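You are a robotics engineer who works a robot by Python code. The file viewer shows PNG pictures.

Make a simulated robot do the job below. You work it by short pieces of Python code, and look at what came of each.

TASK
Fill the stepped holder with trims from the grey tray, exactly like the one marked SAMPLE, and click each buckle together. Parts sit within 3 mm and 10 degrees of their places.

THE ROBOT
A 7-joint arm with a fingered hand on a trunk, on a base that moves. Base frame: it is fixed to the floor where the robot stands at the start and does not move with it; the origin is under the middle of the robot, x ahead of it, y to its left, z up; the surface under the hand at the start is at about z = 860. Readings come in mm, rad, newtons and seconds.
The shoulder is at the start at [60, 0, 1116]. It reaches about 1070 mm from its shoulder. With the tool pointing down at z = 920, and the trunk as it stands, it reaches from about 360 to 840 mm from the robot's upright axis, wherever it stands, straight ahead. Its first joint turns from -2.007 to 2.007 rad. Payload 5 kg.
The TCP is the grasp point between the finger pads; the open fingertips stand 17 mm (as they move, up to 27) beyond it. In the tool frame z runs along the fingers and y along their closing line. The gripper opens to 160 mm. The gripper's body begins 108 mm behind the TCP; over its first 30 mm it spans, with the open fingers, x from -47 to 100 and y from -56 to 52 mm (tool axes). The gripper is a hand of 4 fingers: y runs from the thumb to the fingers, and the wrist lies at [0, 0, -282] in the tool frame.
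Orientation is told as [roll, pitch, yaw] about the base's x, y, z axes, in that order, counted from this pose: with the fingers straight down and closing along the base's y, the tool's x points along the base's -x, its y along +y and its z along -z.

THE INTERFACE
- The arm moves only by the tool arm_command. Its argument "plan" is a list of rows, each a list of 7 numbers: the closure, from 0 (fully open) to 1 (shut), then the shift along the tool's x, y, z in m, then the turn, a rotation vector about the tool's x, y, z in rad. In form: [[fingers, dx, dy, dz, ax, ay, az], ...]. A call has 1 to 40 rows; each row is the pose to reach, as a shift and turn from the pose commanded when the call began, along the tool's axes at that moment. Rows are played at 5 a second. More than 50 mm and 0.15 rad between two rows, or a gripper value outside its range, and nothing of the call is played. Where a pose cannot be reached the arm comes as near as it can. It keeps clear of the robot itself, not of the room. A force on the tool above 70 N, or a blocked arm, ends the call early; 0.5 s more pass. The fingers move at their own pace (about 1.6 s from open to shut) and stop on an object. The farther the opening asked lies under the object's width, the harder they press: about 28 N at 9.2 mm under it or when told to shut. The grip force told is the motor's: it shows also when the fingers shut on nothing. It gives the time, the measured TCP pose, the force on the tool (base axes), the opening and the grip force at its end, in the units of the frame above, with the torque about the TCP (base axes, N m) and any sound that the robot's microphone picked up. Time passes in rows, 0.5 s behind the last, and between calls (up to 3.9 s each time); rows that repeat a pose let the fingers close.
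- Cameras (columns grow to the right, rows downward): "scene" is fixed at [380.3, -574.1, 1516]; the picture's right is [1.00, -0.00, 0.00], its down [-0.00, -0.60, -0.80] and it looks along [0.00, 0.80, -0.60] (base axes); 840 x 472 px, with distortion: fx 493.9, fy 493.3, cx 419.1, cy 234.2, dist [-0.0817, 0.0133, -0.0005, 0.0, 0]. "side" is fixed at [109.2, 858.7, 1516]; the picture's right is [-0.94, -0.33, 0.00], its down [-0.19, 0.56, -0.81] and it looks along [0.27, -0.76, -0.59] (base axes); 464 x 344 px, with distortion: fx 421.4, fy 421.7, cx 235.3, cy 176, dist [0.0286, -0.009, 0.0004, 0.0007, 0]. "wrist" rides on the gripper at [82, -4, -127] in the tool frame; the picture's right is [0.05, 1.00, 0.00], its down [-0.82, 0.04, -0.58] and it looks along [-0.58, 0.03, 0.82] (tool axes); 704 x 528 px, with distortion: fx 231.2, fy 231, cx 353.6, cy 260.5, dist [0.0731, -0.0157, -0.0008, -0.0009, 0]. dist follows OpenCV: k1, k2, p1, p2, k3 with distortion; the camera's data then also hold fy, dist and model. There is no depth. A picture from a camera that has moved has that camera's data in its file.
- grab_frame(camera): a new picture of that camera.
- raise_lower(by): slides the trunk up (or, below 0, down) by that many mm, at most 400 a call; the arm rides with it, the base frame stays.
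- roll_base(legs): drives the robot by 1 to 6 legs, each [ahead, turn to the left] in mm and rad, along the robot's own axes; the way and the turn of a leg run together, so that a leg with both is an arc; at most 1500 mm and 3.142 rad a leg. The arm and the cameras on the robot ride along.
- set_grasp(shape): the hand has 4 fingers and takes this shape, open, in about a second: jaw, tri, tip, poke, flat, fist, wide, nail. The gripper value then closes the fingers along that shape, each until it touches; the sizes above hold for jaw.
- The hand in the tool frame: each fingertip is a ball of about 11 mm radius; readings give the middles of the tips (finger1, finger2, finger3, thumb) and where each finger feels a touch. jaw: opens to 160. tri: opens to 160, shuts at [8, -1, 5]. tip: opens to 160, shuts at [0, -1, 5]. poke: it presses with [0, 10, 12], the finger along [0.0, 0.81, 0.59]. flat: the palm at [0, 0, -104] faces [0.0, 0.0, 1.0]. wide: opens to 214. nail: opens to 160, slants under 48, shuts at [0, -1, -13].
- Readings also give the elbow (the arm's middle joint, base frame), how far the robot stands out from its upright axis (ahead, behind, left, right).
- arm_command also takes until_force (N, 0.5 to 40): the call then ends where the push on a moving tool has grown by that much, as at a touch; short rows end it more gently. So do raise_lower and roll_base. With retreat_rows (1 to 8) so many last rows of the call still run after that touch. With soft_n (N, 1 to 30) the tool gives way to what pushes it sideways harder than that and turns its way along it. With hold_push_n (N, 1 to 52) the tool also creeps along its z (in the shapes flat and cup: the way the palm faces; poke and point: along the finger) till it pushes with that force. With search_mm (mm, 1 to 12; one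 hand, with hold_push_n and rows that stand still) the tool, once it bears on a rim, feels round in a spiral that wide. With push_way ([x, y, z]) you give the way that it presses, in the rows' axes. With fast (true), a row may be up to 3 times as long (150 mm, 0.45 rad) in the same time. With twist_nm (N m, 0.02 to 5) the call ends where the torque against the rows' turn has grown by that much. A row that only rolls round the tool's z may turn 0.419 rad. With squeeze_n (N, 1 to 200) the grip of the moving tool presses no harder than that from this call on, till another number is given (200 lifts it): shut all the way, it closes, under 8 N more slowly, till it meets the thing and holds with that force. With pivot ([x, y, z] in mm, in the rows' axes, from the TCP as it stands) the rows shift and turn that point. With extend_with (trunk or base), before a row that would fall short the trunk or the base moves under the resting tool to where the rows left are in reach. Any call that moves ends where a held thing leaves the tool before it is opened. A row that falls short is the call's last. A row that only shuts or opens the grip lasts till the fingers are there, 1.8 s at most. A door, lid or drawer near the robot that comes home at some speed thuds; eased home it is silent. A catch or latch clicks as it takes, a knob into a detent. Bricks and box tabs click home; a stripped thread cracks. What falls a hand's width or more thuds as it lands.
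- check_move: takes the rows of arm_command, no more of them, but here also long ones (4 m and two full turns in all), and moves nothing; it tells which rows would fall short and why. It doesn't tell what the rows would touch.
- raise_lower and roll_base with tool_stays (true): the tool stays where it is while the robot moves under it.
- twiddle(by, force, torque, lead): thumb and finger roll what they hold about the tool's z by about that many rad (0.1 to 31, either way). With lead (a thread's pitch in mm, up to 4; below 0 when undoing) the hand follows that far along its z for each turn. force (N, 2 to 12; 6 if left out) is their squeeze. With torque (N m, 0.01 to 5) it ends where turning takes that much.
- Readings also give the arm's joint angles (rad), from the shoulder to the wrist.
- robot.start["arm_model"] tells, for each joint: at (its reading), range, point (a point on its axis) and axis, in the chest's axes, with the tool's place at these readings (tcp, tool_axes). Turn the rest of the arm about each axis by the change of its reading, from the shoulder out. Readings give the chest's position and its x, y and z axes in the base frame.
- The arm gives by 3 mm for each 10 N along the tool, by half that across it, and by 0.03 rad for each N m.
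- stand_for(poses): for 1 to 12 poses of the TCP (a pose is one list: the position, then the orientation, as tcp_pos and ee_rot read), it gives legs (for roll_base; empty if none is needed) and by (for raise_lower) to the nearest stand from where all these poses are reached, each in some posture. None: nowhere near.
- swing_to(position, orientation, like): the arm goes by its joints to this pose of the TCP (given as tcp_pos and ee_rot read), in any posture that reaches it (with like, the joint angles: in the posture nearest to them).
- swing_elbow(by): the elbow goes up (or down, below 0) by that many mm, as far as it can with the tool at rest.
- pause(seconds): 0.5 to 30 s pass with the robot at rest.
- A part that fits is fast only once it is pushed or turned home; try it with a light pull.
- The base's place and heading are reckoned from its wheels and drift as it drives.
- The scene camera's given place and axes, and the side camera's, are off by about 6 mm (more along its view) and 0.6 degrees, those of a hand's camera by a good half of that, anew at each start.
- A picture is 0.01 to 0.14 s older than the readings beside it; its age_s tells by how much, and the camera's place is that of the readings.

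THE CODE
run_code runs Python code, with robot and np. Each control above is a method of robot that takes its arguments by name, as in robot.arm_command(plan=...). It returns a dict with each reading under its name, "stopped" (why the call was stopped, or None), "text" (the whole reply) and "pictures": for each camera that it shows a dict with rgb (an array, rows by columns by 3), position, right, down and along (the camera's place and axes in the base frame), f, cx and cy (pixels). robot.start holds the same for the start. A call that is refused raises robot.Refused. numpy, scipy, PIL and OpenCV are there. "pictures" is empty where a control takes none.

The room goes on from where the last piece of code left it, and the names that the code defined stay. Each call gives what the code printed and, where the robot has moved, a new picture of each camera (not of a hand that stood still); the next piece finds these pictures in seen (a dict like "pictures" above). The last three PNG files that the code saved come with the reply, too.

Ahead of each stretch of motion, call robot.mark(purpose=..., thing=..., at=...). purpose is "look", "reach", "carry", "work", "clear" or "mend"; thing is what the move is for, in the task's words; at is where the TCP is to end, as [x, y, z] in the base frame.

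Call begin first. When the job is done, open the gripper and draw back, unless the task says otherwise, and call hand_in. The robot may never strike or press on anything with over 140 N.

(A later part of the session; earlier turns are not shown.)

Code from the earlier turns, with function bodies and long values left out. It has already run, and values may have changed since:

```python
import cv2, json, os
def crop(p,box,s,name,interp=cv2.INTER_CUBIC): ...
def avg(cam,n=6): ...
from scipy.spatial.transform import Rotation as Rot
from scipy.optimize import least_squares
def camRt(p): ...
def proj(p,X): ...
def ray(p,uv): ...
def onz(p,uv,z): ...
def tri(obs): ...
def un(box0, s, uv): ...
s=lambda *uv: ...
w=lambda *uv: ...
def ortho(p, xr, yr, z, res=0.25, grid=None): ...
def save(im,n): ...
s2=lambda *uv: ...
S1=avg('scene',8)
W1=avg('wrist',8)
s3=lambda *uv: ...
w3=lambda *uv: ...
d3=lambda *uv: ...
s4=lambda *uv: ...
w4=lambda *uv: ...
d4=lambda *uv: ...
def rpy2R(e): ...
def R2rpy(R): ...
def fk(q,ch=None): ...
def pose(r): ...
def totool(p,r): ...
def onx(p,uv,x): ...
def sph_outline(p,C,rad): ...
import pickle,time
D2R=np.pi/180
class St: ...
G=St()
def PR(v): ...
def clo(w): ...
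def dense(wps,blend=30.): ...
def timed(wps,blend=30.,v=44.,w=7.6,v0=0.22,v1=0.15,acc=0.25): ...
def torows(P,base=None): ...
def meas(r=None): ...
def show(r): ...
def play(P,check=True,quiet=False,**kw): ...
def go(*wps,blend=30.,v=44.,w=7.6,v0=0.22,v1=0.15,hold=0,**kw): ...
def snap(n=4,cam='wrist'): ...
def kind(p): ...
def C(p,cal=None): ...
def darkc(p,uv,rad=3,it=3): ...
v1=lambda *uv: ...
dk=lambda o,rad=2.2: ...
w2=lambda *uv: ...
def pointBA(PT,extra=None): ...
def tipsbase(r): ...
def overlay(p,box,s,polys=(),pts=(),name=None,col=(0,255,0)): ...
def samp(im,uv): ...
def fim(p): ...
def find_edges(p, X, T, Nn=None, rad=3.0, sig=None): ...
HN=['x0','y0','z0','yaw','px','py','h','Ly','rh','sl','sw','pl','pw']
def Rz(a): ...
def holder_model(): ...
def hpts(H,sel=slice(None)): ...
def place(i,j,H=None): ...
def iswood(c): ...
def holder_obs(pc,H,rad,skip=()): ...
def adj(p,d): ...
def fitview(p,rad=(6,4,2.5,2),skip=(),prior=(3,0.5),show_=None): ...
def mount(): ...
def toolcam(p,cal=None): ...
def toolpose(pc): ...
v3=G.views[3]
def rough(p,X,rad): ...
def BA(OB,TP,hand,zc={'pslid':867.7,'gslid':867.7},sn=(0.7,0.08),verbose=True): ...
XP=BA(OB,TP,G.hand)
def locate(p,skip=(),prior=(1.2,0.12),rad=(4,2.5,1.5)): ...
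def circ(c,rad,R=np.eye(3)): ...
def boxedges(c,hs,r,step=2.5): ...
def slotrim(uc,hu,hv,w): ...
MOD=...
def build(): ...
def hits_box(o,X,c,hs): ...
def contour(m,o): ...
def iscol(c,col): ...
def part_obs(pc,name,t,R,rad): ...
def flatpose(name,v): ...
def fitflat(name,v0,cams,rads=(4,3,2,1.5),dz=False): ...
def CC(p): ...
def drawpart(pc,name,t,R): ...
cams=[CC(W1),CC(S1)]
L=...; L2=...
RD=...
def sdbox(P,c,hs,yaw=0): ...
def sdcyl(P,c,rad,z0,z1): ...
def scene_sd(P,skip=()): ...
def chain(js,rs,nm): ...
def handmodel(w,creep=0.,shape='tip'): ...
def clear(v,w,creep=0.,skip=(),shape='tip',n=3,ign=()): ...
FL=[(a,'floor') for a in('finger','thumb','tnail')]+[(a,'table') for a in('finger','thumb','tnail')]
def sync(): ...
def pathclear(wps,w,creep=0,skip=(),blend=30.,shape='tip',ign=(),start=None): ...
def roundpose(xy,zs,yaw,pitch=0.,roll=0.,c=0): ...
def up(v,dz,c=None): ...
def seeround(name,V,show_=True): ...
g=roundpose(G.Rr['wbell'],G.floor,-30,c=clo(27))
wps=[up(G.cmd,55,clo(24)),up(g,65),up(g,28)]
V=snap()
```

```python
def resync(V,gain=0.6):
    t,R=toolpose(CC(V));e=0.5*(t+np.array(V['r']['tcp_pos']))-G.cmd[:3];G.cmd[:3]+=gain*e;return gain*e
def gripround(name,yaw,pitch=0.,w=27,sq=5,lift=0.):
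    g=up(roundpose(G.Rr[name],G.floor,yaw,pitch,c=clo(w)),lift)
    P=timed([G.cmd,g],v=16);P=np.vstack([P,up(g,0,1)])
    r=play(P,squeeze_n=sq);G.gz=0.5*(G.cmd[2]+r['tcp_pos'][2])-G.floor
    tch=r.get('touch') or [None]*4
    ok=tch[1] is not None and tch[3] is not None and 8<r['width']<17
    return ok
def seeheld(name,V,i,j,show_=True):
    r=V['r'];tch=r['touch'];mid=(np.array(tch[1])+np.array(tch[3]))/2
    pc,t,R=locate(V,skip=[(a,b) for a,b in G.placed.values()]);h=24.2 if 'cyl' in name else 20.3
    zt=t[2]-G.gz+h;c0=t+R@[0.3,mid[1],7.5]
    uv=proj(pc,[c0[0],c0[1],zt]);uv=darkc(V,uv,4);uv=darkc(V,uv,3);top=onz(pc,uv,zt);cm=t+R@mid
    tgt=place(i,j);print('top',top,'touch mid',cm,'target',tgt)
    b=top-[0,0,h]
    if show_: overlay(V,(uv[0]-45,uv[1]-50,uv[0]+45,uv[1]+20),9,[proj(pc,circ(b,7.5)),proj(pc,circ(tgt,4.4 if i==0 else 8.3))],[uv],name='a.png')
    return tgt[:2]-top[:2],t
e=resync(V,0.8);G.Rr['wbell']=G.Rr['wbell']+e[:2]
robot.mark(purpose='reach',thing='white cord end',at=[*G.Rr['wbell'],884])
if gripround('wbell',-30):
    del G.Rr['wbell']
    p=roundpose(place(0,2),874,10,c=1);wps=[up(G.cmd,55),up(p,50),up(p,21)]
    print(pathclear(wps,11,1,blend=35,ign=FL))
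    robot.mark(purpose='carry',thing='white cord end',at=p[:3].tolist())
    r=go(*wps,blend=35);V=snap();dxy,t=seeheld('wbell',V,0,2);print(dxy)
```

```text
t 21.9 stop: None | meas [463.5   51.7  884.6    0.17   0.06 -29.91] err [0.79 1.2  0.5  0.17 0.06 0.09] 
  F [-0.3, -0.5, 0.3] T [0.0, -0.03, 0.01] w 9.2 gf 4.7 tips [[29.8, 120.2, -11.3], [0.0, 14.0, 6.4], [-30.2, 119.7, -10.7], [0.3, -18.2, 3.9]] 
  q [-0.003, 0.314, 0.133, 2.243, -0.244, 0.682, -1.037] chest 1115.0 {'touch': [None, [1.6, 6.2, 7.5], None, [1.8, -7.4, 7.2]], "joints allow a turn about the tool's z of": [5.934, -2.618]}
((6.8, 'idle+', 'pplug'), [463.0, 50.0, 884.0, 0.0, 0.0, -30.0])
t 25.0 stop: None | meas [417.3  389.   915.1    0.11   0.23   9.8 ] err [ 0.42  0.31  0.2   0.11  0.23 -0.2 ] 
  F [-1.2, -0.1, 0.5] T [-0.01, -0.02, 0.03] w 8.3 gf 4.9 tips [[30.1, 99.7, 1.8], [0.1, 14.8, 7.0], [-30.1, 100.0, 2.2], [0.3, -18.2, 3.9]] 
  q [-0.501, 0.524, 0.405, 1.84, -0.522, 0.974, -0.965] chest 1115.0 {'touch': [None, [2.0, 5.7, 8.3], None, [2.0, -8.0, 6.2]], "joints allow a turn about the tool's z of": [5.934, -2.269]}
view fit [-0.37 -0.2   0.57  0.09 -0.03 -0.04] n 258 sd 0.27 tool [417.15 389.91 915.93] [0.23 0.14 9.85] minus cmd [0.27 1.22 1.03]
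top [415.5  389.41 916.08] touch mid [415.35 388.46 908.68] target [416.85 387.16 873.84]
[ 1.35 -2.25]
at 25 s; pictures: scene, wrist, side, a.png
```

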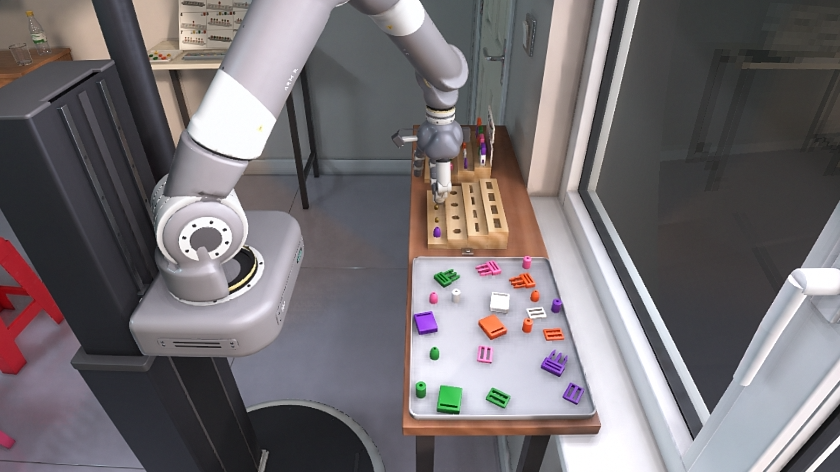

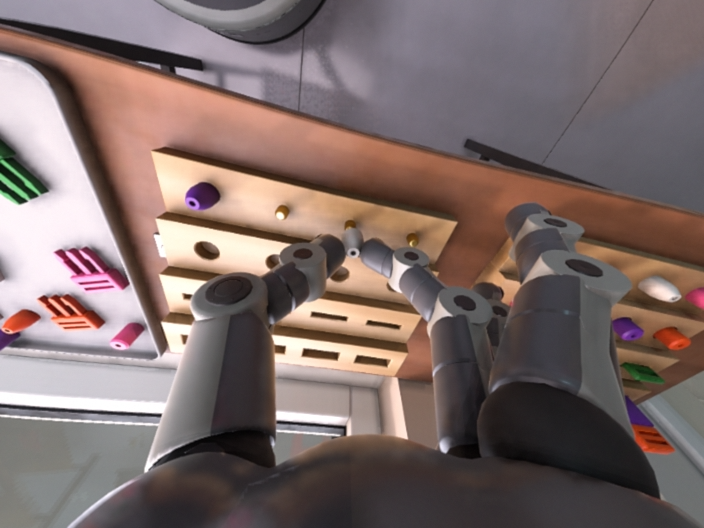

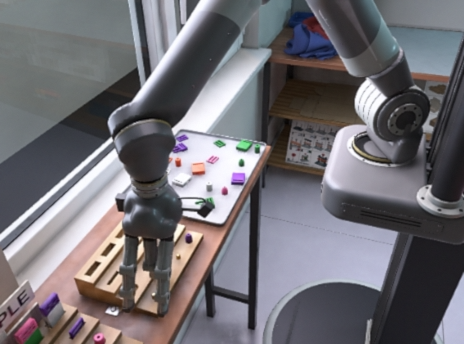

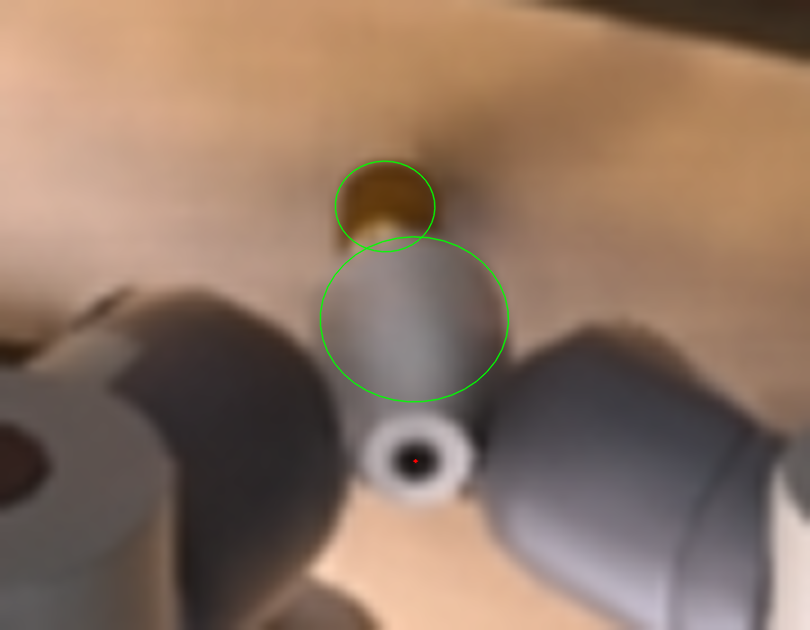

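```python
def lower(dxy,t,zend,force=2.5,over=2.5,first=5.,fast=4.,slow=1.5,**kw):
    # t: seen tool position; zend: expected true TCP height at seat
    b=G.cmd.copy();b[:2]+=dxy;drop=t[2]-zend;zs=[];z=0
    P=[]
    a=G.cmd.copy();a[:2]+=np.array(dxy)*0.7;a[2]-=first*0.4;P.append(a);z=first;P.append(up(b,-z))
    while z<drop+over-1e-6:
        z=min(z+(fast if z<drop-2-fast else slow),drop+over);P.append(up(b,-z))
    z0=G.cmd[2];r=play(P,until_force=force,**kw)
    got=r['tcp_pos'][2]
    if r['stopped']:
        G.cmd[:2]=b[:2];G.cmd[2]=got-0.5
    print('seat: expected',round(zend,1),'got',got)
    return r,got-zend
def release(w,dz=0.5):
    return play([up(G.cmd,dz,clo(w))]*2+[up(G.cmd,dz+1,clo(w))],quiet=True)
robot.mark(purpose='carry',thing='white cord end',at=[418,386.5,894])
r,e=lower(dxy+[0,0.2],t,873.9+G.gz)
if abs(e)<2.5:
    G.placed['wbell']=(0,2)
    robot.mark(purpose='clear',thing='white cord end',at=up(G.cmd,40)[:3].tolist());release(22)
    g=roundpose(G.Rr['obell'],G.floor,88,-12,c=clo(25));print(clear(g,25,0.3,skip=['obell'],ign=FL))
    wps=[up(G.cmd,62,clo(24)),up(g,72),up(g,28)];print(pathclear(wps,25,0,skip=['pin2'],blend=35,ign=[('tnail','step0')]))
    robot.mark(purpose='reach',thing='orange cord end',at=g[:3].tolist())
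    r=go(*wps,blend=35);V=snap();print(resync(V));V['cmd']=G.cmd.copy();seeround('obell',V)
```

```text
t 27.6 stop: stopped in row 10: the force on the tool changed by as much as was asked; the commanded pose now lies on the row's line, as far along as the tool got | meas [419.5  387.   894.1    0.17   0.23   9.8 ] err [ 0.    0.    0.    0.17  0.23 -0.2 ] 
  F [0.5, -0.5, 1.7] T [0.02, -0.01, -0.02] w 8.4 gf 5.1 tips [[30.1, 99.7, 1.8], [0.1, 14.8, 7.0], [-30.1, 100.0, 2.2], [0.0, -17.7, 4.3]] 
  q [-0.504, 0.553, 0.394, 1.855, -0.525, 0.92, -0.939] chest 1115.0 {'touch': [None, [1.8, 6.2, 8.1], None, [1.8, -7.6, 6.9]], "joints allow a turn about the tool's z of": [5.934, -2.443], 'stopped in row 10': "the force on the tool changed by as much as was asked; the commanded pose now lies on the row's line, as far along as the tool got"}
seat: expected 894.0 got 894.1
[(6.3, 'thumb', 'vcyl'), (8.7, 'finger', 'wsock'), (12.6, 'thumb', 'rim')]
((4.2, 'finger', 'Hwbell'), [418.0, 387.0, 895.0, 0.0, 0.0, 10.0])
t 32.9 stop: None | meas [594.5   96.   913.8    0.11 -11.86  88.12] err [1.   1.09 1.29 0.11 0.14 0.12] 
  F [-0.4, 0.2, 0.0] T [0.0, 0.01, 0.0] w 23.1 gf 0.2 tips [[29.2, 124.9, -15.1], [-0.4, 22.6, 7.2], [-31.4, 123.4, -16.1], [-0.2, -25.1, 3.4]] 
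  q [0.593, 0.695, 0.876, 1.826, -0.684, 0.976, -2.936] chest 1114.8 {"joints allow a turn about the tool's z of": [6.283, -0.175]}
[0.28 0.88 0.58]
obell seen [592.53  98.3  884.53] off [ 0.33 -0.96 -0.05] -> [592.86  97.34] moved [-2.18  1.22]
at 33 s; pictures: scene, wrist, side, a.png
```

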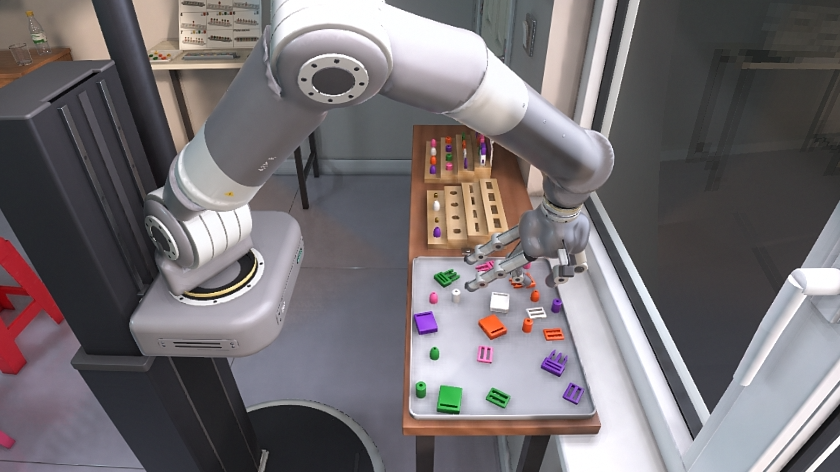

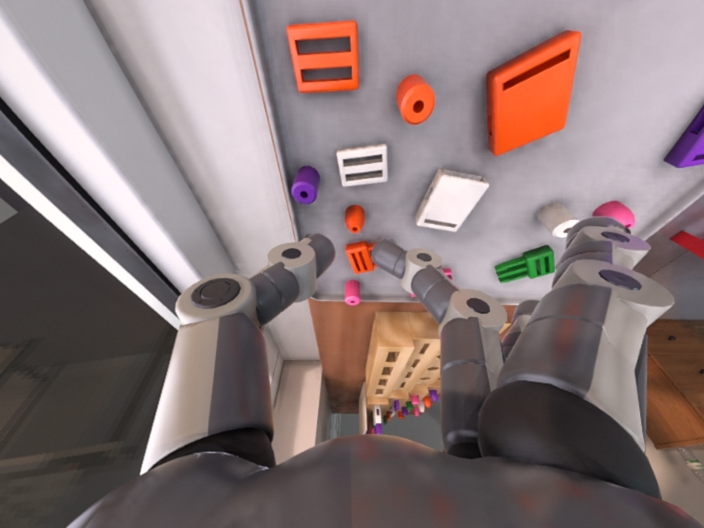

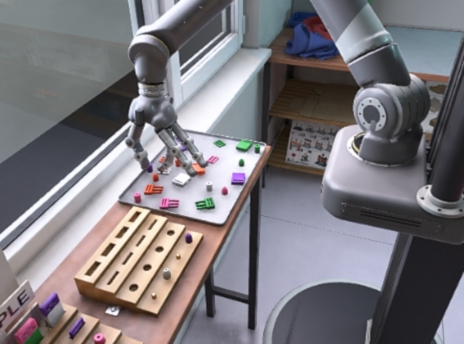

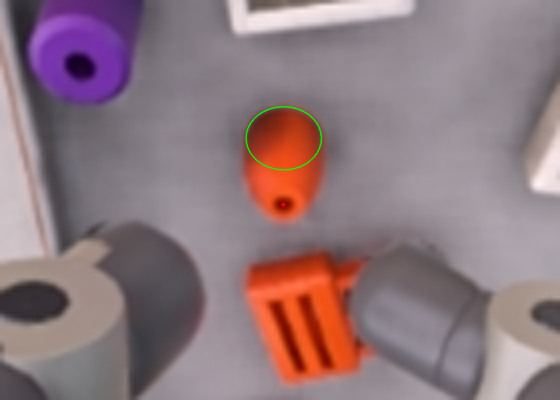

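```python
G.SC={k:np.ones(3) for k in MOD}
def visible_parts(pc,maxd=300):
    out=[]
    for k,v in G.P.items():
        t,R=flatpose(k,v);d=t-pc['position']
        if np.linalg.norm(d)>maxd or d@pc['along']/np.linalg.norm(d)<0.5: continue
        uv=proj(pc,t)
        if -10<uv[0]<714 and -10<uv[1]<420: out.append(k)
    return out
def handmask(p,X):
    # True where the sight line to X passes the hand
    r=p['r'];f1=r['fingertips'][0];creep=np.clip((124-f1[1])/24,0,1)
    P,rd,nm=handmodel(r['width'],creep,r['shape']);keep=~np.isin(nm,['cam','wrist']);P=P[keep];rd=rd[keep]
    pc=CC(p);t,R=toolpose(pc);P=P@R.T+t-pc['position'];v=X-pc['position'];L=np.linalg.norm(v,axis=1);v=v/L[:,None]
    s_=v@P.T;dd=np.sqrt(np.maximum((P**2).sum(1)[None]-s_**2,0))
    return ((dd<rd[None]+2)&(s_>0)&(s_<L[:,None])).any(1)
def collect(p,rad,names=None):
    pc=CC(p);out={}
    for k in (names or visible_parts(pc)):
        t,R=flatpose(k,G.P[k]);X,uv,n=part_obs(pc,k,t,R,rad)
        if len(X)==0: continue
        ok=~handmask(p,X@R.T+t)
        if ok.sum()>=12: out[k]=(X[ok],uv[ok],n[ok])
    return out
def BA2(views,rads,fixed=(),dims=True,verbose=True):
    names=list(G.P);types=list(MOD)
    for rad in rads:
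        PO=[collect(p,rad) for p in views];HO=[]
        for p in views:
            pc=CC(p);sel,uv,n=holder_obs(pc,G.H,rad,[(a,b) for a,b in G.placed.values()]);X=hpts(G.H,sel);dv=X-pc['position'];L=np.linalg.norm(dv,axis=1)
            ok=(~handmask(p,X))&(np.abs(dv[:,2])/L>0.45) if len(sel) else np.zeros(0,bool);HO.append((sel[ok],uv[ok],n[ok]))
        nv=len(views);i0=6;i1=i0+13;i2=i1+6*nv;i3=i2+3*len(names);i4=i3+1
        pri=[]
        for p in views:
            q=dict(p);Rc,c=camRt(p);Rm,tm=camRt(G.M);R=Rc.T@Rm;t=c-R@tm;t2,R2=pose(p['r'])
            pri.append(np.r_[0.5*(t2-t),0.5*Rot.from_matrix(R2@R.T).as_rotvec()/D2R])
        def res(x):
            cal={'wrist':x[:6]};H=x[i0:i1];D=x[i1:i2].reshape(-1,6);Pp=dict(zip(names,x[i2:i3].reshape(-1,3)));fl=x[i3];SC=dict(zip(types,x[i4:].reshape(-1,3)));o=[]
            for p,d,po,(sel,uv,n),pr in zip(views,D,PO,HO,pri):
                pc=adj(C(p,cal),d)
                if len(sel): o.append(((proj(pc,hpts(H,sel))-uv)*n).sum(1)/0.8)
                for k,(X,uv,n) in po.items():
                    sc=SC[k[1:]];v=Pp[k];o.append(((proj(pc,(X*sc)@Rz(v[2]).T+[v[0],v[1],fl+MOD[k[1:]]['h']*sc[2]])-uv)*n).sum(1)/1.0)
                o.append((d-pr)/[.55,.55,.55,.07,.07,.07])
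            tc=toolcam(views[0],cal)
            for p,uv,xy in G.hand: o.append((onz(tc,uv,-0.5)[:2]-xy)/[1.0,0.6])
            o+=[x[:6]/[2,2,3,.3,.3,.3],(H-G.H)/5,(x[i2:i3]-np.ravel([G.P[k] for k in names]))/8,[(fl-864.1)/0.6,(H[2]-873.7)/0.7],(x[i4:]-1)/(0.15 if dims else 1e-4)]
            return np.concatenate(o)
        x0=np.r_[G.cal['wrist'],G.H,np.ravel([p.get('d',np.zeros(6)) for p in views]),np.ravel([G.P[k] for k in names]),G.floor,np.ones(9)]
        s_=least_squares(res,x0,loss='soft_l1',f_scale=0.7,max_nfev=8,x_scale='jac');x=s_.x
        G.cal['wrist']=x[:6];G.H=x[i0:i1];G.floor=x[i3]
        for p,d in zip(views,x[i1:i2].reshape(-1,6)):p['d']=d
        for k,v in zip(names,x[i2:i3].reshape(-1,3)):G.P[k]=v
        for ty,sc in zip(types,x[i4:].reshape(-1,3)):
            m=MOD[ty];m['boxes']=[(tuple(np.array(c)*sc),tuple(np.array(h)*sc),r_) for c,h,r_ in m['boxes']];m['slots']=[(a*sc[0],b*sc[0],c*sc[1],d*sc[2]) for a,b,c,d in m['slots']];m['h']*=sc[2]
        build()
    if verbose:
        sd=np.sqrt(np.diag(np.linalg.inv(s_.jac.T@s_.jac)))
        print('cal',x[:6],sd[:6],'floor',G.floor,'med',np.median(np.abs(s_.fun)));print(dict(zip(HN,np.round(G.H,2).tolist())),sd[i0:i0+4])
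        for p,pr,po,ho in zip(views,pri,PO,HO): print(p['id'],p['d'],'tcp-cam',2*pr,list(po),len(ho[0]))
        for ty in types: print(ty,2*np.array(MOD[ty]['boxes'][0][1]))
        print({k:np.round(v,1).tolist() for k,v in G.P.items()})
for p in G.views: print(p['id'],np.round(p['cmd'][:6]),end=';')
t0=time.time();VS=[G.views[i] for i in(1,2,3,5,6,7,8,9)]
BA2(VS,(4,2.5,2));print(time.time()-t0)
L=[]
for k in visible_parts(CC(V)): L+=drawpart(CC(V),k,*flatpose(k,G.P[k]))
overlay(V,(270,0,620,310),3.5,L,name='a.png');
```

```text
0 [ 504.   44. 1195.    0.    0.    0.];1 [551. -92. 935.   0.   0.  15.];2 [554. -28. 898.   0.   0.  15.];3 [554. -17. 882.   0.   0.  15.];4 [554. -18. 883.   0.   0.  15.];5 [416. 282. 915.   0.   0.  10.];6 [416. 284. 893.   0.   0.  24.];7 [463.  51. 912.   0.   0. -30.];8 [417. 389. 915.   0.   0.  10.];9 [594.  96. 913.   0. -12.  88.];cal [-1.37 -4.98 -0.89  0.25 -0.47  0.06] [0.42 0.68 0.74 0.07 0.08 0.08] floor 864.3990883287527 med 0.22882684399533604
{'x0': 415.02, 'y0': 360.77, 'z0': 873.96, 'yaw': -0.13, 'px': 42.03, 'py': 51.99, 'h': 11.34, 'Ly': 107.92, 'rh': 8.66, 'sl': 16.58, 'sw': 3.11, 'pl': 17.57, 'pw': 6.58} [0.85 0.7  0.73 0.11]
1 [ 0.36 -0.24  0.15 -0.03  0.06  0.02] tcp-cam [ 0.01 -0.53  1.05 -0.05  0.02  0.06] ['wsock', 'osock', 'vsock', 'vplug', 'pslid', 'gslid', 'wslid'] 0
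2 [ 0.02 -0.41 -1.16 -0.04  0.    0.08] tcp-cam [ 0.76 -0.96 -1.81 -0.1  -0.03  0.11] ['wsock', 'osock', 'pslid', 'gslid', 'vslid', 'oslid'] 0
3 [-0.74  0.7  -0.41  0.05 -0.04 -0.08] tcp-cam [-1.23  0.99 -0.75 -0.01 -0.04 -0.07] ['wsock', 'osock', 'pslid', 'gslid', 'vslid', 'oslid', 'wslid'] 0
5 [ 1.12 -1.14 -0.63  0.04  0.04 -0.05] tcp-cam [ 0.96 -1.74 -0.33  0.11  0.1  -0.11] ['gplug'] 165
6 [-0.99 -0.04 -1.23 -0.02  0.05  0.06] tcp-cam [-0.68  0.05 -1.26 -0.07  0.05  0.09] ['wsock', 'gplug', 'pplug'] 152
7 [0.76 0.06 0.12 0.   0.02 0.08] tcp-cam [ 2.07 -0.06 -0.06  0.04 -0.05  0.11] ['osock', 'vsock', 'gsock', 'gplug', 'pplug', 'oplug', 'oslid', 'wslid'] 0
8 [-0.02 -0.2   0.56 -0.02 -0.   -0.01] tcp-cam [-0.15 -0.98 -0.19 -0.04  0.04 -0.09] [] 244
9 [ 1.07 -0.91  0.92  0.04 -0.03 -0.07] tcp-cam [ 1.04 -0.75  0.66  0.03 -0.05  0.12] ['wsock', 'osock', 'gplug', 'oplug', 'oslid', 'wslid'] 0
slid [23.72 31.5   4.6 ]
sock [40.44 33.39 11.66]
plug [20.66 33.19  9.18]
{'wsock': [525.5, 81.5, 79.4], 'osock': [505.1, 21.2, -63.1], 'vsock': [388.8, 29.7, 103.3], 'gsock': [424.3, -127.1, -98.8], 'gplug': [422.5, 146.1, 34.5], 'pplug': [524.2, 181.3, 199.9], 'oplug': [586.9, 144.0, 196.6], 'vplug': [594.4, -65.7, 55.0], 'pslid': [486.9, -37.6, -11.2], 'gslid': [498.5, -122.5, -121.7], 'vslid': [616.8, -116.0, 145.2], 'oslid': [610.2, 5.9, 93.5], 'wslid': [590.6, 57.8, 99.0]}
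14.057398080825806
at 33 s; pictures: a.png
```

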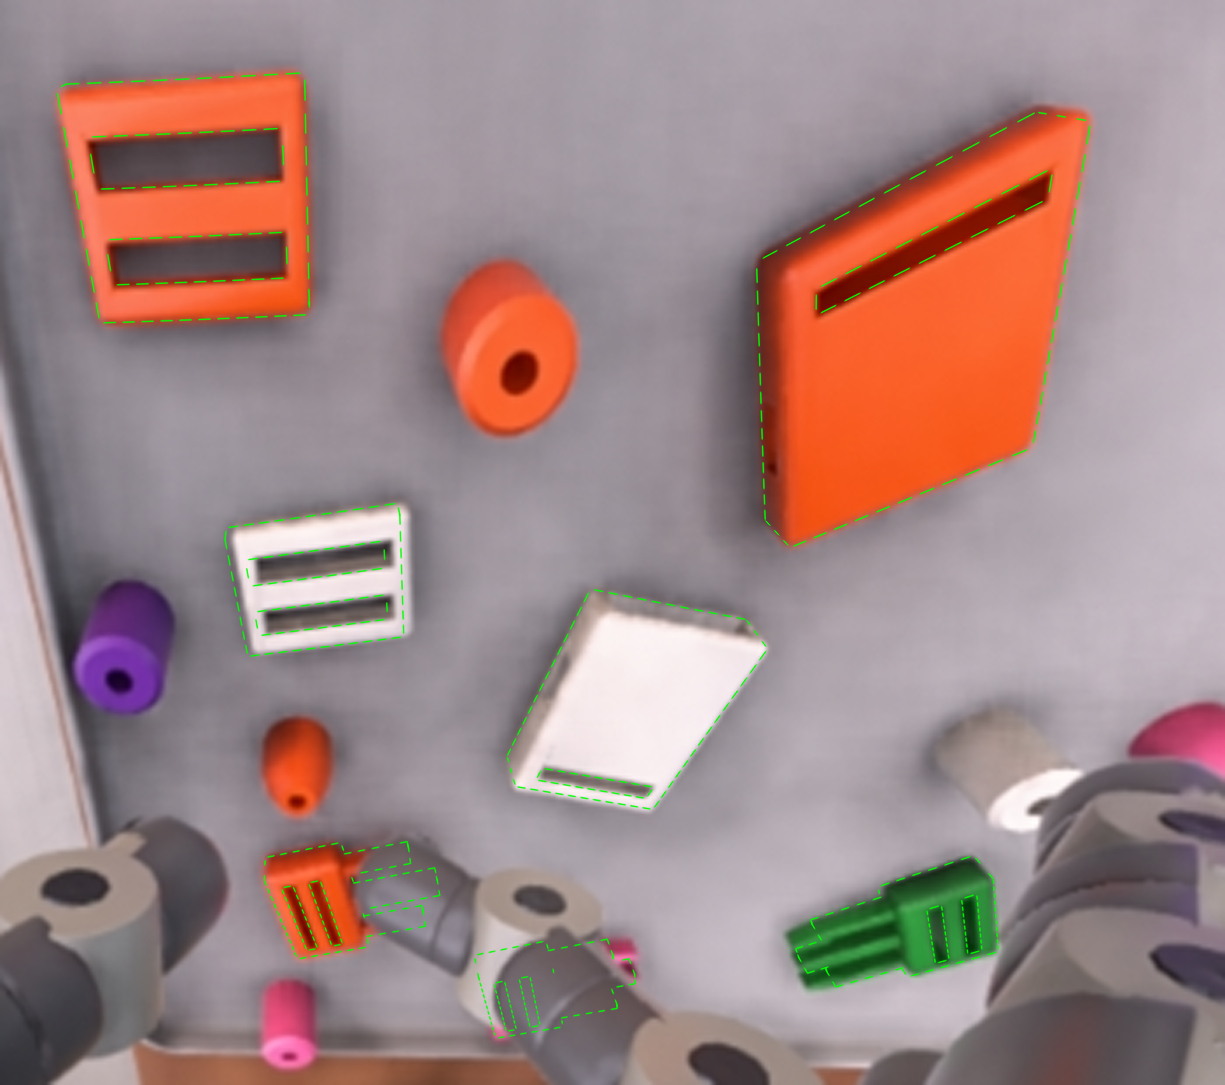

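```python
v8=G.views[8];G.hand.append((v8,darkc(v8,(353,252),3),(1.9,-0.9)));G.hand.append((G.views[6],darkc(G.views[6],(352,255),3),(0.6,-1.2)))
tc=toolcam(V)
for p,uv,xy in G.hand: print(p['id'],uv,onz(tc,uv,0.),onz(tc,uv,-2.),xy)
import inspect
def BA2(views,rads,dims=True,verbose=True,hs=0.5,hz=0.0,wp=0.8):
    names=list(G.P);types=list(MOD)
    for rad in rads:
        PO=[collect(p,rad) if p.get('useparts',True) else {} for p in views];HO=[]
        for p in views:
            pc=CC(p);sel,uv,n=holder_obs(pc,G.H,rad,[(a,b) for a,b in G.placed.values()]);X=hpts(G.H,sel);dv=X-pc['position'];L=np.linalg.norm(dv,axis=1)
            ok=(~handmask(p,X))&(np.abs(dv[:,2])/L>0.45) if len(sel) else np.zeros(0,bool);HO.append((sel[ok],uv[ok],n[ok]))
        nv=len(views);i0=6;i1=i0+13;i2=i1+6*nv;i3=i2+3*len(names);i4=i3+2
        pri=[]
        for p in views:
            Rc,c=camRt(p);Rm,tm=camRt(G.M);R=Rc.T@Rm;t=c-R@tm;t2,R2=pose(p['r'])
            pri.append(np.r_[wp*(t2-t),0.5*Rot.from_matrix(R2@R.T).as_rotvec()/D2R])
        def res(x):
            cal={'wrist':x[:6]};H=x[i0:i1];D=x[i1:i2].reshape(-1,6);Pp=dict(zip(names,x[i2:i3].reshape(-1,3)));fl=x[i3];SC=dict(zip(types,x[i4:].reshape(-1,3)));o=[]
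            for p,d,po,(sel,uv,n),pr in zip(views,D,PO,HO,pri):
                pc=adj(C(p,cal),d)
                if len(sel): o.append(((proj(pc,hpts(H,sel))-uv)*n).sum(1)/0.9)
                for k,(X,uv,n) in po.items():
                    sc=SC[k[1:]];v=Pp[k];o.append(((proj(pc,(X*sc)@Rz(v[2]).T+[v[0],v[1],fl+MOD[k[1:]]['h']*sc[2]])-uv)*n).sum(1)/(1.6 if k[0]=='w' else 1.1))
                o.append((d-pr)/[.5,.5,.5,.06,.06,.06])
            tc=toolcam(views[0],cal)
            for p,uv,xy in G.hand: o.append((onz(tc,uv,x[i3+1])[:2]-xy)/hs)
            o+=[x[:6]/[2,2,3,.3,.3,.3],(H-G.H)/5,(x[i2:i3]-np.ravel([G.P[k] for k in names]))/8,[(fl-863.8)/0.6,(H[2]-873.7)/0.7,(x[i3+1]-hz)/0.7],(x[i4:]-1)/(0.15 if dims else 1e-4)]
            return np.concatenate(o)
        x0=np.r_[G.cal['wrist'],G.H,np.ravel([p.get('d',np.zeros(6)) for p in views]),np.ravel([G.P[k] for k in names]),G.floor,hz,np.ones(9)]
        s_=least_squares(res,x0,loss='soft_l1',f_scale=1.0,max_nfev=8,x_scale='jac');x=s_.x
        G.cal['wrist']=x[:6];G.H=x[i0:i1];G.floor=x[i3]
        for p,d in zip(views,x[i1:i2].reshape(-1,6)):p['d']=d
        for k,v in zip(names,x[i2:i3].reshape(-1,3)):G.P[k]=v
        for ty,sc in zip(types,x[i4:].reshape(-1,3)):
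            m=MOD[ty];m['boxes']=[(tuple(np.array(c)*sc),tuple(np.array(h)*sc),r_) for c,h,r_ in m['boxes']];m['slots']=[(a*sc[0],b*sc[0],c*sc[1],d*sc[2]) for a,b,c,d in m['slots']];m['h']*=sc[2]
        build()
    if verbose:
        sd=np.sqrt(np.diag(np.linalg.inv(s_.jac.T@s_.jac)))
        print('cal',x[:6],sd[:6],'floor',G.floor,'hz',x[i3+1],'cost',s_.cost);print(dict(zip(HN,np.round(G.H,2).tolist())),sd[i0:i0+4])
        for p,pr,po,ho in zip(views,pri,PO,HO): print(p['id'],'d-prior',p['d']-pr,len(po),len(ho[0]))
        for ty in types: print(ty,2*np.array(MOD[ty]['boxes'][0][1]))
        tc=toolcam(views[0]);print([np.round(onz(tc,uv,x[i3+1])[:2]-xy,1).tolist() for p,uv,xy in G.hand])
BA2(VS,(2.5,2))
```

```text
5 [351.78 255.18] [ 1.63 -0.73  0.  ] [ 2.98 -0.8  -2.  ] (0.7, -0.75)
4 [350.53 255.28] [ 1.51 -1.54  0.  ] [ 2.86 -1.6  -2.  ] (0.35, -1.6)
8 [352.68 252.74] [ 3.57 -0.25  0.  ] [ 4.89 -0.33 -2.  ] (1.9, -0.9)
6 [351.97 255.54] [ 1.35 -0.59  0.  ] [ 2.71 -0.67 -2.  ] (0.6, -1.2)
cal [-1.6  -4.73 -0.82  0.25 -0.42  0.07] [0.35 0.54 0.67 0.07 0.07 0.07] floor 864.2334207739264 hz 0.9333905867951279 cost 199.92333751736766
{'x0': 415.22, 'y0': 360.12, 'z0': 874.08, 'yaw': -0.14, 'px': 41.97, 'py': 51.91, 'h': 11.32, 'Ly': 107.76, 'rh': 8.65, 'sl': 16.54, 'sw': 3.1, 'pl': 17.54, 'pw': 6.58} [0.7  0.57 0.71 0.1 ]
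1 d-prior [ 0.26  0.13 -0.7  -0.01  0.02  0.01] 7 0
2 d-prior [-0.58  0.31  0.13  0.01  0.01  0.02] 6 0
3 d-prior [ 0.28 -0.06  0.03  0.02 -0.02 -0.04] 7 0
5 d-prior [ 0.35  0.02 -0.53  0.01 -0.    0.01] 1 166
6 d-prior [-0.54 -0.26 -0.39  0.01  0.02 -0.01] 3 152
7 d-prior [-0.64  0.08 -0.11 -0.03  0.03  0.04] 8 1
8 d-prior [ 0.12  0.26  0.48  0.01 -0.02  0.02] 0 247
9 d-prior [ 0.33 -0.83  0.32  0.    0.   -0.06] 6 0
slid [23.72 31.5   4.86]
sock [40.39 33.35 11.87]
plug [20.73 33.15  9.24]
[[-0.0, -0.3], [0.2, -0.2], [0.8, 0.4], [-0.2, 0.3]]
at 33 s; pictures: none, as the robot has not moved
```

```python
_snap=snap
def snap(n=4,cam='wrist'):
    p=_snap(n,cam)
    if cam=='wrist':
        Rc,c=camRt(p);Rm,tm=camRt(G.M);R=Rc.T@Rm;t=c-R@tm;t2,R2=pose(p['r'])
        p['d']=np.r_[0.7*(t2-t),0.5*Rot.from_matrix(R2@R.T).as_rotvec()/D2R];p['d0']=p['d'].copy()
    return p
def resync(V,gain=0.7):
    t,R=toolpose(CC(V));e=t-G.cmd[:3];G.cmd[:3]+=gain*e;V['cmd']=G.cmd.copy();return gain*e
HR={'bell':19.2,'cyl':23.6}
def seeround(name,V,show_=True):
    h=HR[name[1:]];pc=CC(V);t,R=toolpose(pc);off=G.cmd[:3]-t;zt=G.floor+h
    uv=proj(pc,[*G.Rr[name],zt]);uv=darkc(V,uv,4.5);uv=darkc(V,uv,3);X=onz(pc,uv,zt)
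    print(name,'seen',X,'off',off,'moved',X[:2]-G.Rr[name]);mv=np.linalg.norm(X[:2]-G.Rr[name]);G.Rr[name]=X[:2]+off[:2]
    if show_: overlay(V,(uv[0]-70,uv[1]-50,uv[0]+70,uv[1]+50),4,[proj(pc,circ([X[0],X[1],zt-h],7.5))],[uv],name='a.png')
    return mv
def locate(p,skip=None,prior=(0.8,0.1),rad=(4,2.5,1.5),verbose=True):
    skip=list(G.placed.values());fim(p);pc0=adj(C(p),p.get('d0',p['d']));d=np.zeros(6)
    for rd in rad:
        sel,uv,n=holder_obs(adj(pc0,d),G.H,rd,skip);X=hpts(G.H,sel);ok=~handmask(p,X);dv=X-pc0['position'];ok&=np.abs(dv[:,2])/np.linalg.norm(dv,axis=1)>0.3
        X,uv,n=X[ok],uv[ok],n[ok]
        f=lambda d:np.r_[((proj(adj(pc0,d),X)-uv)*n).sum(1)/0.5,d[:3]/prior[0],d[3:]/prior[1]]
        s_=least_squares(f,d,loss='cauchy',f_scale=1.2);d=s_.x
    p['d']=p.get('d0',p['d'])+d;pc=CC(p);t,R=toolpose(pc);p['ob']=uv
    if verbose: print('view fit',d,'n',len(X),'med',round(np.median(np.abs(s_.fun))*0.5,2),'tool',t,R2rpy(R)/D2R,'minus cmd',t-G.cmd[:3])
    return pc,t,R
def seeheld(name,V,i,j,show_=True):
    r=V['r'];tch=r['touch'];mid=(np.array(tch[1])+np.array(tch[3]))/2
    pc,t,R=locate(V);h=HR[name[1:]]
    zt=t[2]-G.gz+h;c0=t+R@[mid[0],mid[1],7.5]
    uv=proj(pc,[c0[0],c0[1],zt]);uv=darkc(V,uv,4);uv=darkc(V,uv,3);top=onz(pc,uv,zt);cm=t+R@mid
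    tgt=place(i,j);print('top',top,'touch mid',cm,'target',tgt)
    b=top-[0,0,h]
    if show_: overlay(V,(uv[0]-45,uv[1]-50,uv[0]+45,uv[1]+20),8,[proj(pc,circ(b,7.5)),proj(pc,circ(tgt,4.4 if i==0 else 8.5))],[uv],name='a.png')
    return tgt[:2]-top[:2],t
for k in G.Rr:
    if k!='obell': G.Rr[k]=G.Rr[k]+[-1.5,0.3]
print(resync(V));seeround('obell',V,False)
robot.mark(purpose='reach',thing='orange cord end',at=[*G.Rr['obell'],884])
if gripround('obell',88,-12,w=25):
    del G.Rr['obell']
    p=roundpose(place(0,1),874,5,-12,c=1);wps=[up(G.cmd,60),up(p,60),up(p,21)]
    print(pathclear(wps,11,1,blend=35,ign=FL),clear(p,22,1,skip=['pin1'],n=5))
    robot.mark(purpose='carry',thing='orange cord end',at=p[:3].tolist())
    r=go(*wps,blend=35);V=snap();dxy,t=seeheld('obell',V,0,1);print(dxy)
```

```text
[ 0.61 -0.3   0.65]
obell seen [593.97  96.67 883.43] off [-0.26  0.13 -0.28] moved [ 1.11 -0.67]
t 35.4 stop: None | meas [591.    95.8  883.5    0.11 -11.75  87.95] err [-1.17  0.21 -1.05  0.11  0.25 -0.05] 
  F [1.1, -0.8, 0.5] T [-0.03, 0.01, 0.03] w 9.0 gf 4.9 tips [[29.9, 113.7, -6.0], [0.0, 14.2, 5.7], [-30.1, 114.5, -6.4], [0.3, -18.0, 3.8]] 
  q [0.609, 0.761, 0.895, 1.85, -0.77, 0.925, -2.855] chest 1114.7 {'touch': [None, [1.0, 5.5, 8.0], None, [0.5, -8.7, 7.7]], "joints allow a turn about the tool's z of": [6.283, -0.349]}
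((1.6, 'idle+', 'floor'), [592.0, 96.0, 885.0, 0.0, -12.0, 88.0]) [(0.4, 'tnail', 'step0'), (1.6, 'finger', 'Hwbell'), (2.8, 'idle-', 'step1'), (5.9, 'thumb', 'Hvbell'), (10.0, 'idle-', 'pin3')]
t 39.1 stop: None | meas [412.5  335.4  913.9   -0.06 -11.92   5.1 ] err [-1.26 -0.15 -1.41 -0.06  0.08  0.1 ] 
  F [0.2, -0.1, 0.5] T [-0.02, -0.02, 0.0] w 8.9 gf 5.4 tips [[30.2, 100.7, 1.8], [0.0, 14.2, 5.7], [-29.1, 101.0, 1.3], [0.3, -18.0, 3.8]] 
  q [-0.339, 0.38, 0.572, 2.128, -0.806, 0.73, -0.492] chest 1114.7 {'touch': [None, [1.4, 6.2, 8.3], None, [0.1, -8.8, 7.7]], "joints allow a turn about the tool's z of": [4.887, -2.793]}
view fit [-0.36 -0.15  0.34 -0.01 -0.04 -0.01] n 178 med 0.18 tool [412.04 334.89 914.42] [ -0.03 -11.98   5.1 ] minus cmd [-1.73 -0.66 -0.89]
top [414.29 334.25 913.83] touch mid [413.07 333.67 906.44] target [415.16 334.16 874.08]
[ 0.86 -0.09]
at 39 s; pictures: scene, wrist, side, a.png
```

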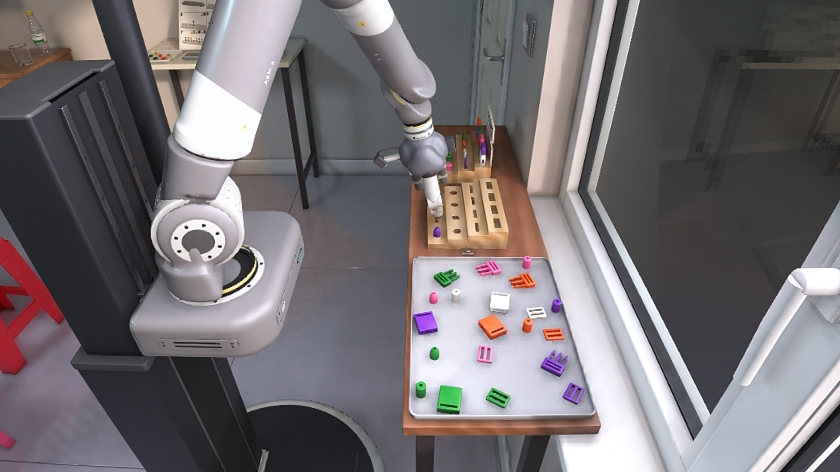

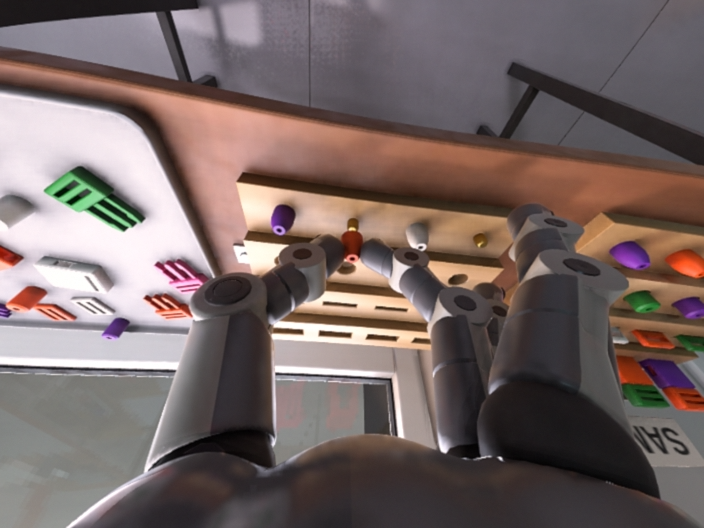

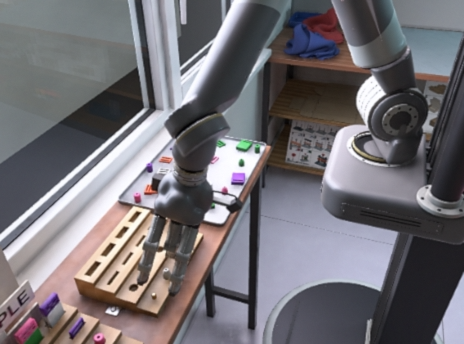

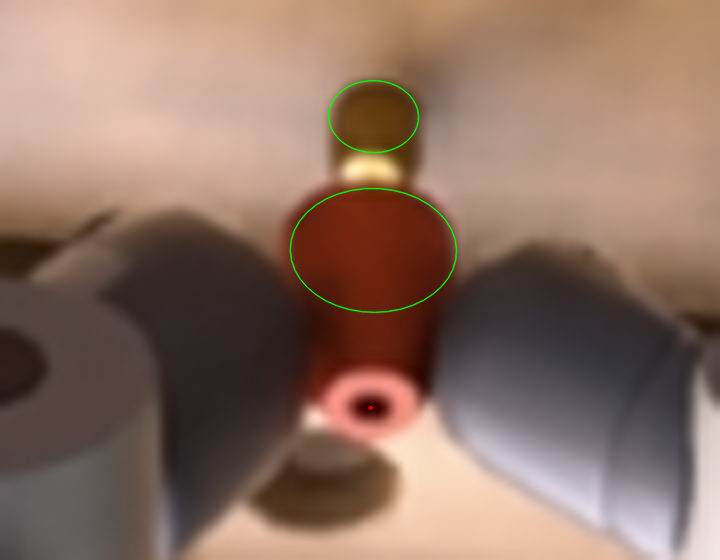

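```python
robot.mark(purpose='carry',thing='orange cord end',at=[414,335,894])
r,e=lower(np.array([1.5,0.1]),t,874+G.gz-0.3)
if abs(e)<2.5:
    G.placed['obell']=(0,1)
    robot.mark(purpose='clear',thing='orange cord end',at=up(G.cmd,40)[:3].tolist());release(20)
    g=roundpose(G.Rr['pbell'],G.floor,30,0,c=clo(25));print(clear(g,25,0.3,skip=['pbell'],ign=FL))
    a=up(G.cmd,55,clo(22));wps=[a,up(g,65),up(g,28)];print(pathclear(wps,22,0,skip=['pin1'],blend=35,ign=[('tnail','step0')]))
    robot.mark(purpose='reach',thing='pink cord end',at=g[:3].tolist())
    r=go(*wps,blend=35);V=snap();print(resync(V));mv=seeround('pbell',V,False)
    if mv<3 and gripround('pbell',30,0,w=25):
        del G.Rr['pbell']
        p=roundpose(place(0,3),874,30,0,c=1);wps=[up(G.cmd,62),up(p,56),up(p,23)]
        print(pathclear(wps,11,1,blend=35,ign=FL),clear(up(p,2),20,1,skip=['pin3'],n=5))
        robot.mark(purpose='carry',thing='pink cord end',at=p[:3].tolist())
        r=go(*wps,blend=35);V=snap();dxy,t=seeheld('pbell',V,0,3);print(dxy)
```

```text
t 41.6 stop: stopped in row 10: the force on the tool changed by as much as was asked; the commanded pose now lies on the row's line, as far along as the tool got | meas [413.1  335.2  893.8    0.   -11.92   5.21] err [0.   0.   0.   0.   0.08 0.21] 
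  F [-0.4, -0.1, 2.0] T [0.01, -0.01, 0.0] w 8.9 gf 4.7 tips [[30.2, 100.7, 1.8], [0.0, 14.2, 5.7], [-29.1, 101.0, 1.3], [0.3, -18.0, 3.8]] 
  q [-0.368, 0.422, 0.538, 2.131, -0.85, 0.686, -0.433] chest 1114.7 {'touch': [None, [1.2, 7.0, 7.5], None, [0.8, -9.0, 7.9]], "joints allow a turn about the tool's z of": [4.887, -2.793], 'stopped in row 10': "the force on the tool changed by as much as was asked; the commanded pose now lies on the row's line, as far along as the tool got"}
seat: expected 893.5 got 893.8
[(10.0, 'idle-', 'rim'), (13.0, 'thumb', 'vsock'), (17.0, 'thumb', 'wcyl')]
((1.6, 'finger', 'Hwbell'), [415.0, 336.0, 895.0, 0.0, -12.0, 5.0])
t 45.9 stop: None | meas [404.3   93.7  911.3    0.    -0.23  29.85] err [ 0.77  0.85 -0.83  0.   -0.23 -0.15] 
  F [-0.4, -0.2, -0.1] T [0.02, 0.02, 0.0] w 23.4 gf 0.2 tips [[30.4, 121.0, -11.7], [0.2, 22.0, 7.2], [-29.5, 124.5, -15.3], [-0.3, -25.0, 3.8]] 
  q [0.325, 0.182, 0.618, 2.379, -0.365, 0.717, -1.845] chest 1114.7 {"joints allow a turn about the tool's z of": [5.061, -1.745]}
[ 0.24  0.32 -0.23]
pbell seen [404.31  91.28 883.43] off [-0.1  -0.14  0.1 ] moved [ 0.29 -0.12]
t 48.5 stop: None | meas [402.5   91.5  885.4   -0.11  -0.34  29.85] err [-1.21 -1.09  1.27 -0.11 -0.34 -0.15] 
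  F [0.4, 0.0, 0.0] T [-0.01, 0.01, 0.02] w 7.1 gf 4.6 tips [[30.5, 114.3, -6.5], [0.2, 14.0, 7.1], [-30.2, 113.8, -6.2], [-0.2, -17.9, 3.7]] 
  q [0.283, 0.248, 0.581, 2.396, -0.426, 0.634, -1.744] chest 1114.7 {'touch': [None, [-0.3, 4.7, 9.2], None, [-1.2, -8.2, 8.6]], "joints allow a turn about the tool's z of": [6.283, -1.745]}
at 48 s; pictures: scene, wrist, side
```

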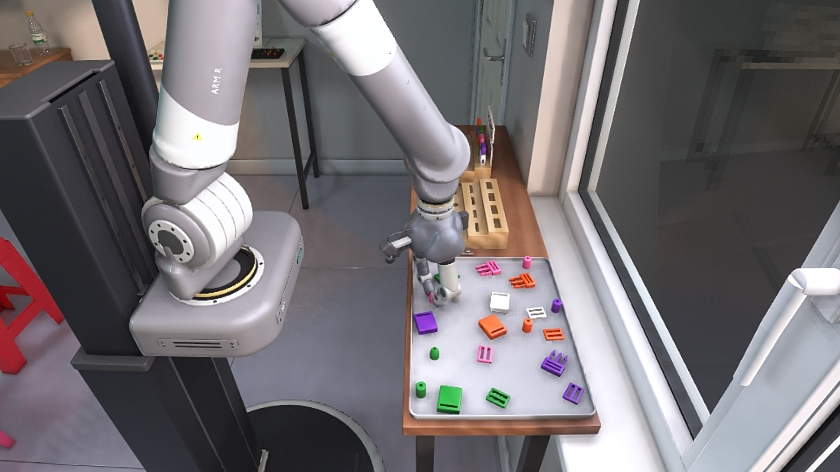

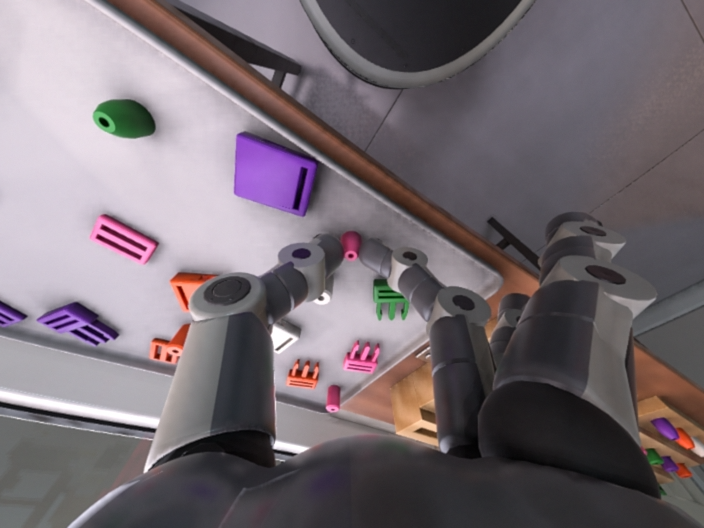

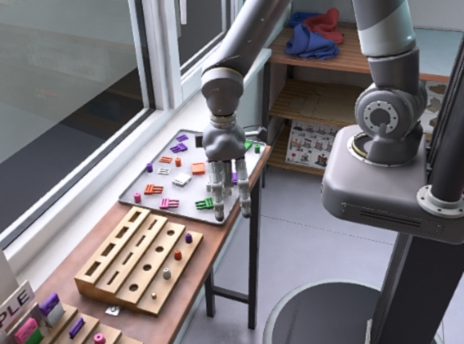

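```python
del G.Rr['pbell']
p=roundpose(place(0,3),874,30,0,c=1);wps=[up(G.cmd,62),up(p,56),up(p,23)]
print(pathclear(wps,11,1,blend=35,ign=FL),clear(up(p,2),20,1,skip=['pin3'],n=5))
robot.mark(purpose='carry',thing='pink cord end',at=p[:3].tolist())
r=go(*wps,blend=35);V=snap();dxy,t=seeheld('pbell',V,0,3);print(dxy)
pc=CC(V);save(ortho(pc,(380,500),(500,620),893,0.2,10),'b.png')
```

```text
((2.5, 'idle-', 'rim'), [404.0, 93.0, 884.0, 0.0, 0.0, 30.0]) [(0.8, 'idle-', 'Spart0'), (0.8, 'thumb', 'step1'), (2.6, 'tnail', 'step0'), (9.3, 'idle-', 'Sstep0'), (13.9, 'thumb', 'Hwbell')]
t 51.6 stop: None | meas [415.8  437.8  916.6    0.06  -0.06  29.91] err [ 0.89 -1.63 -0.3   0.06 -0.06 -0.09] 
  F [0.7, -0.6, -0.9] T [0.0, 0.0, -0.02] w 7.2 gf 5.0 tips [[30.3, 100.6, 1.6], [-0.5, 12.6, 7.0], [-30.7, 100.3, 1.5], [-0.2, -17.9, 3.7]] 
  q [-0.424, 0.646, 0.621, 1.714, -0.744, 1.089, -1.161] chest 1114.7 {'touch': [None, [0.2, 5.1, 9.2], None, [-0.6, -6.8, 7.5]], "joints allow a turn about the tool's z of": [6.283, -1.92]}
view fit [-1.26  0.67  0.49 -0.03  0.03 -0.02] n 275 med 0.21 tool [414.21 438.84 917.4 ] [ 0.09  0.06 29.88] minus cmd [-0.7  -0.59  0.5 ]
top [415.15 436.86 916.07] touch mid [414.8  438.21 909.05] target [415.4  437.98 874.08]
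[0.25 1.12]
at 52 s; pictures: scene, wrist, side, a.png, b.png
```

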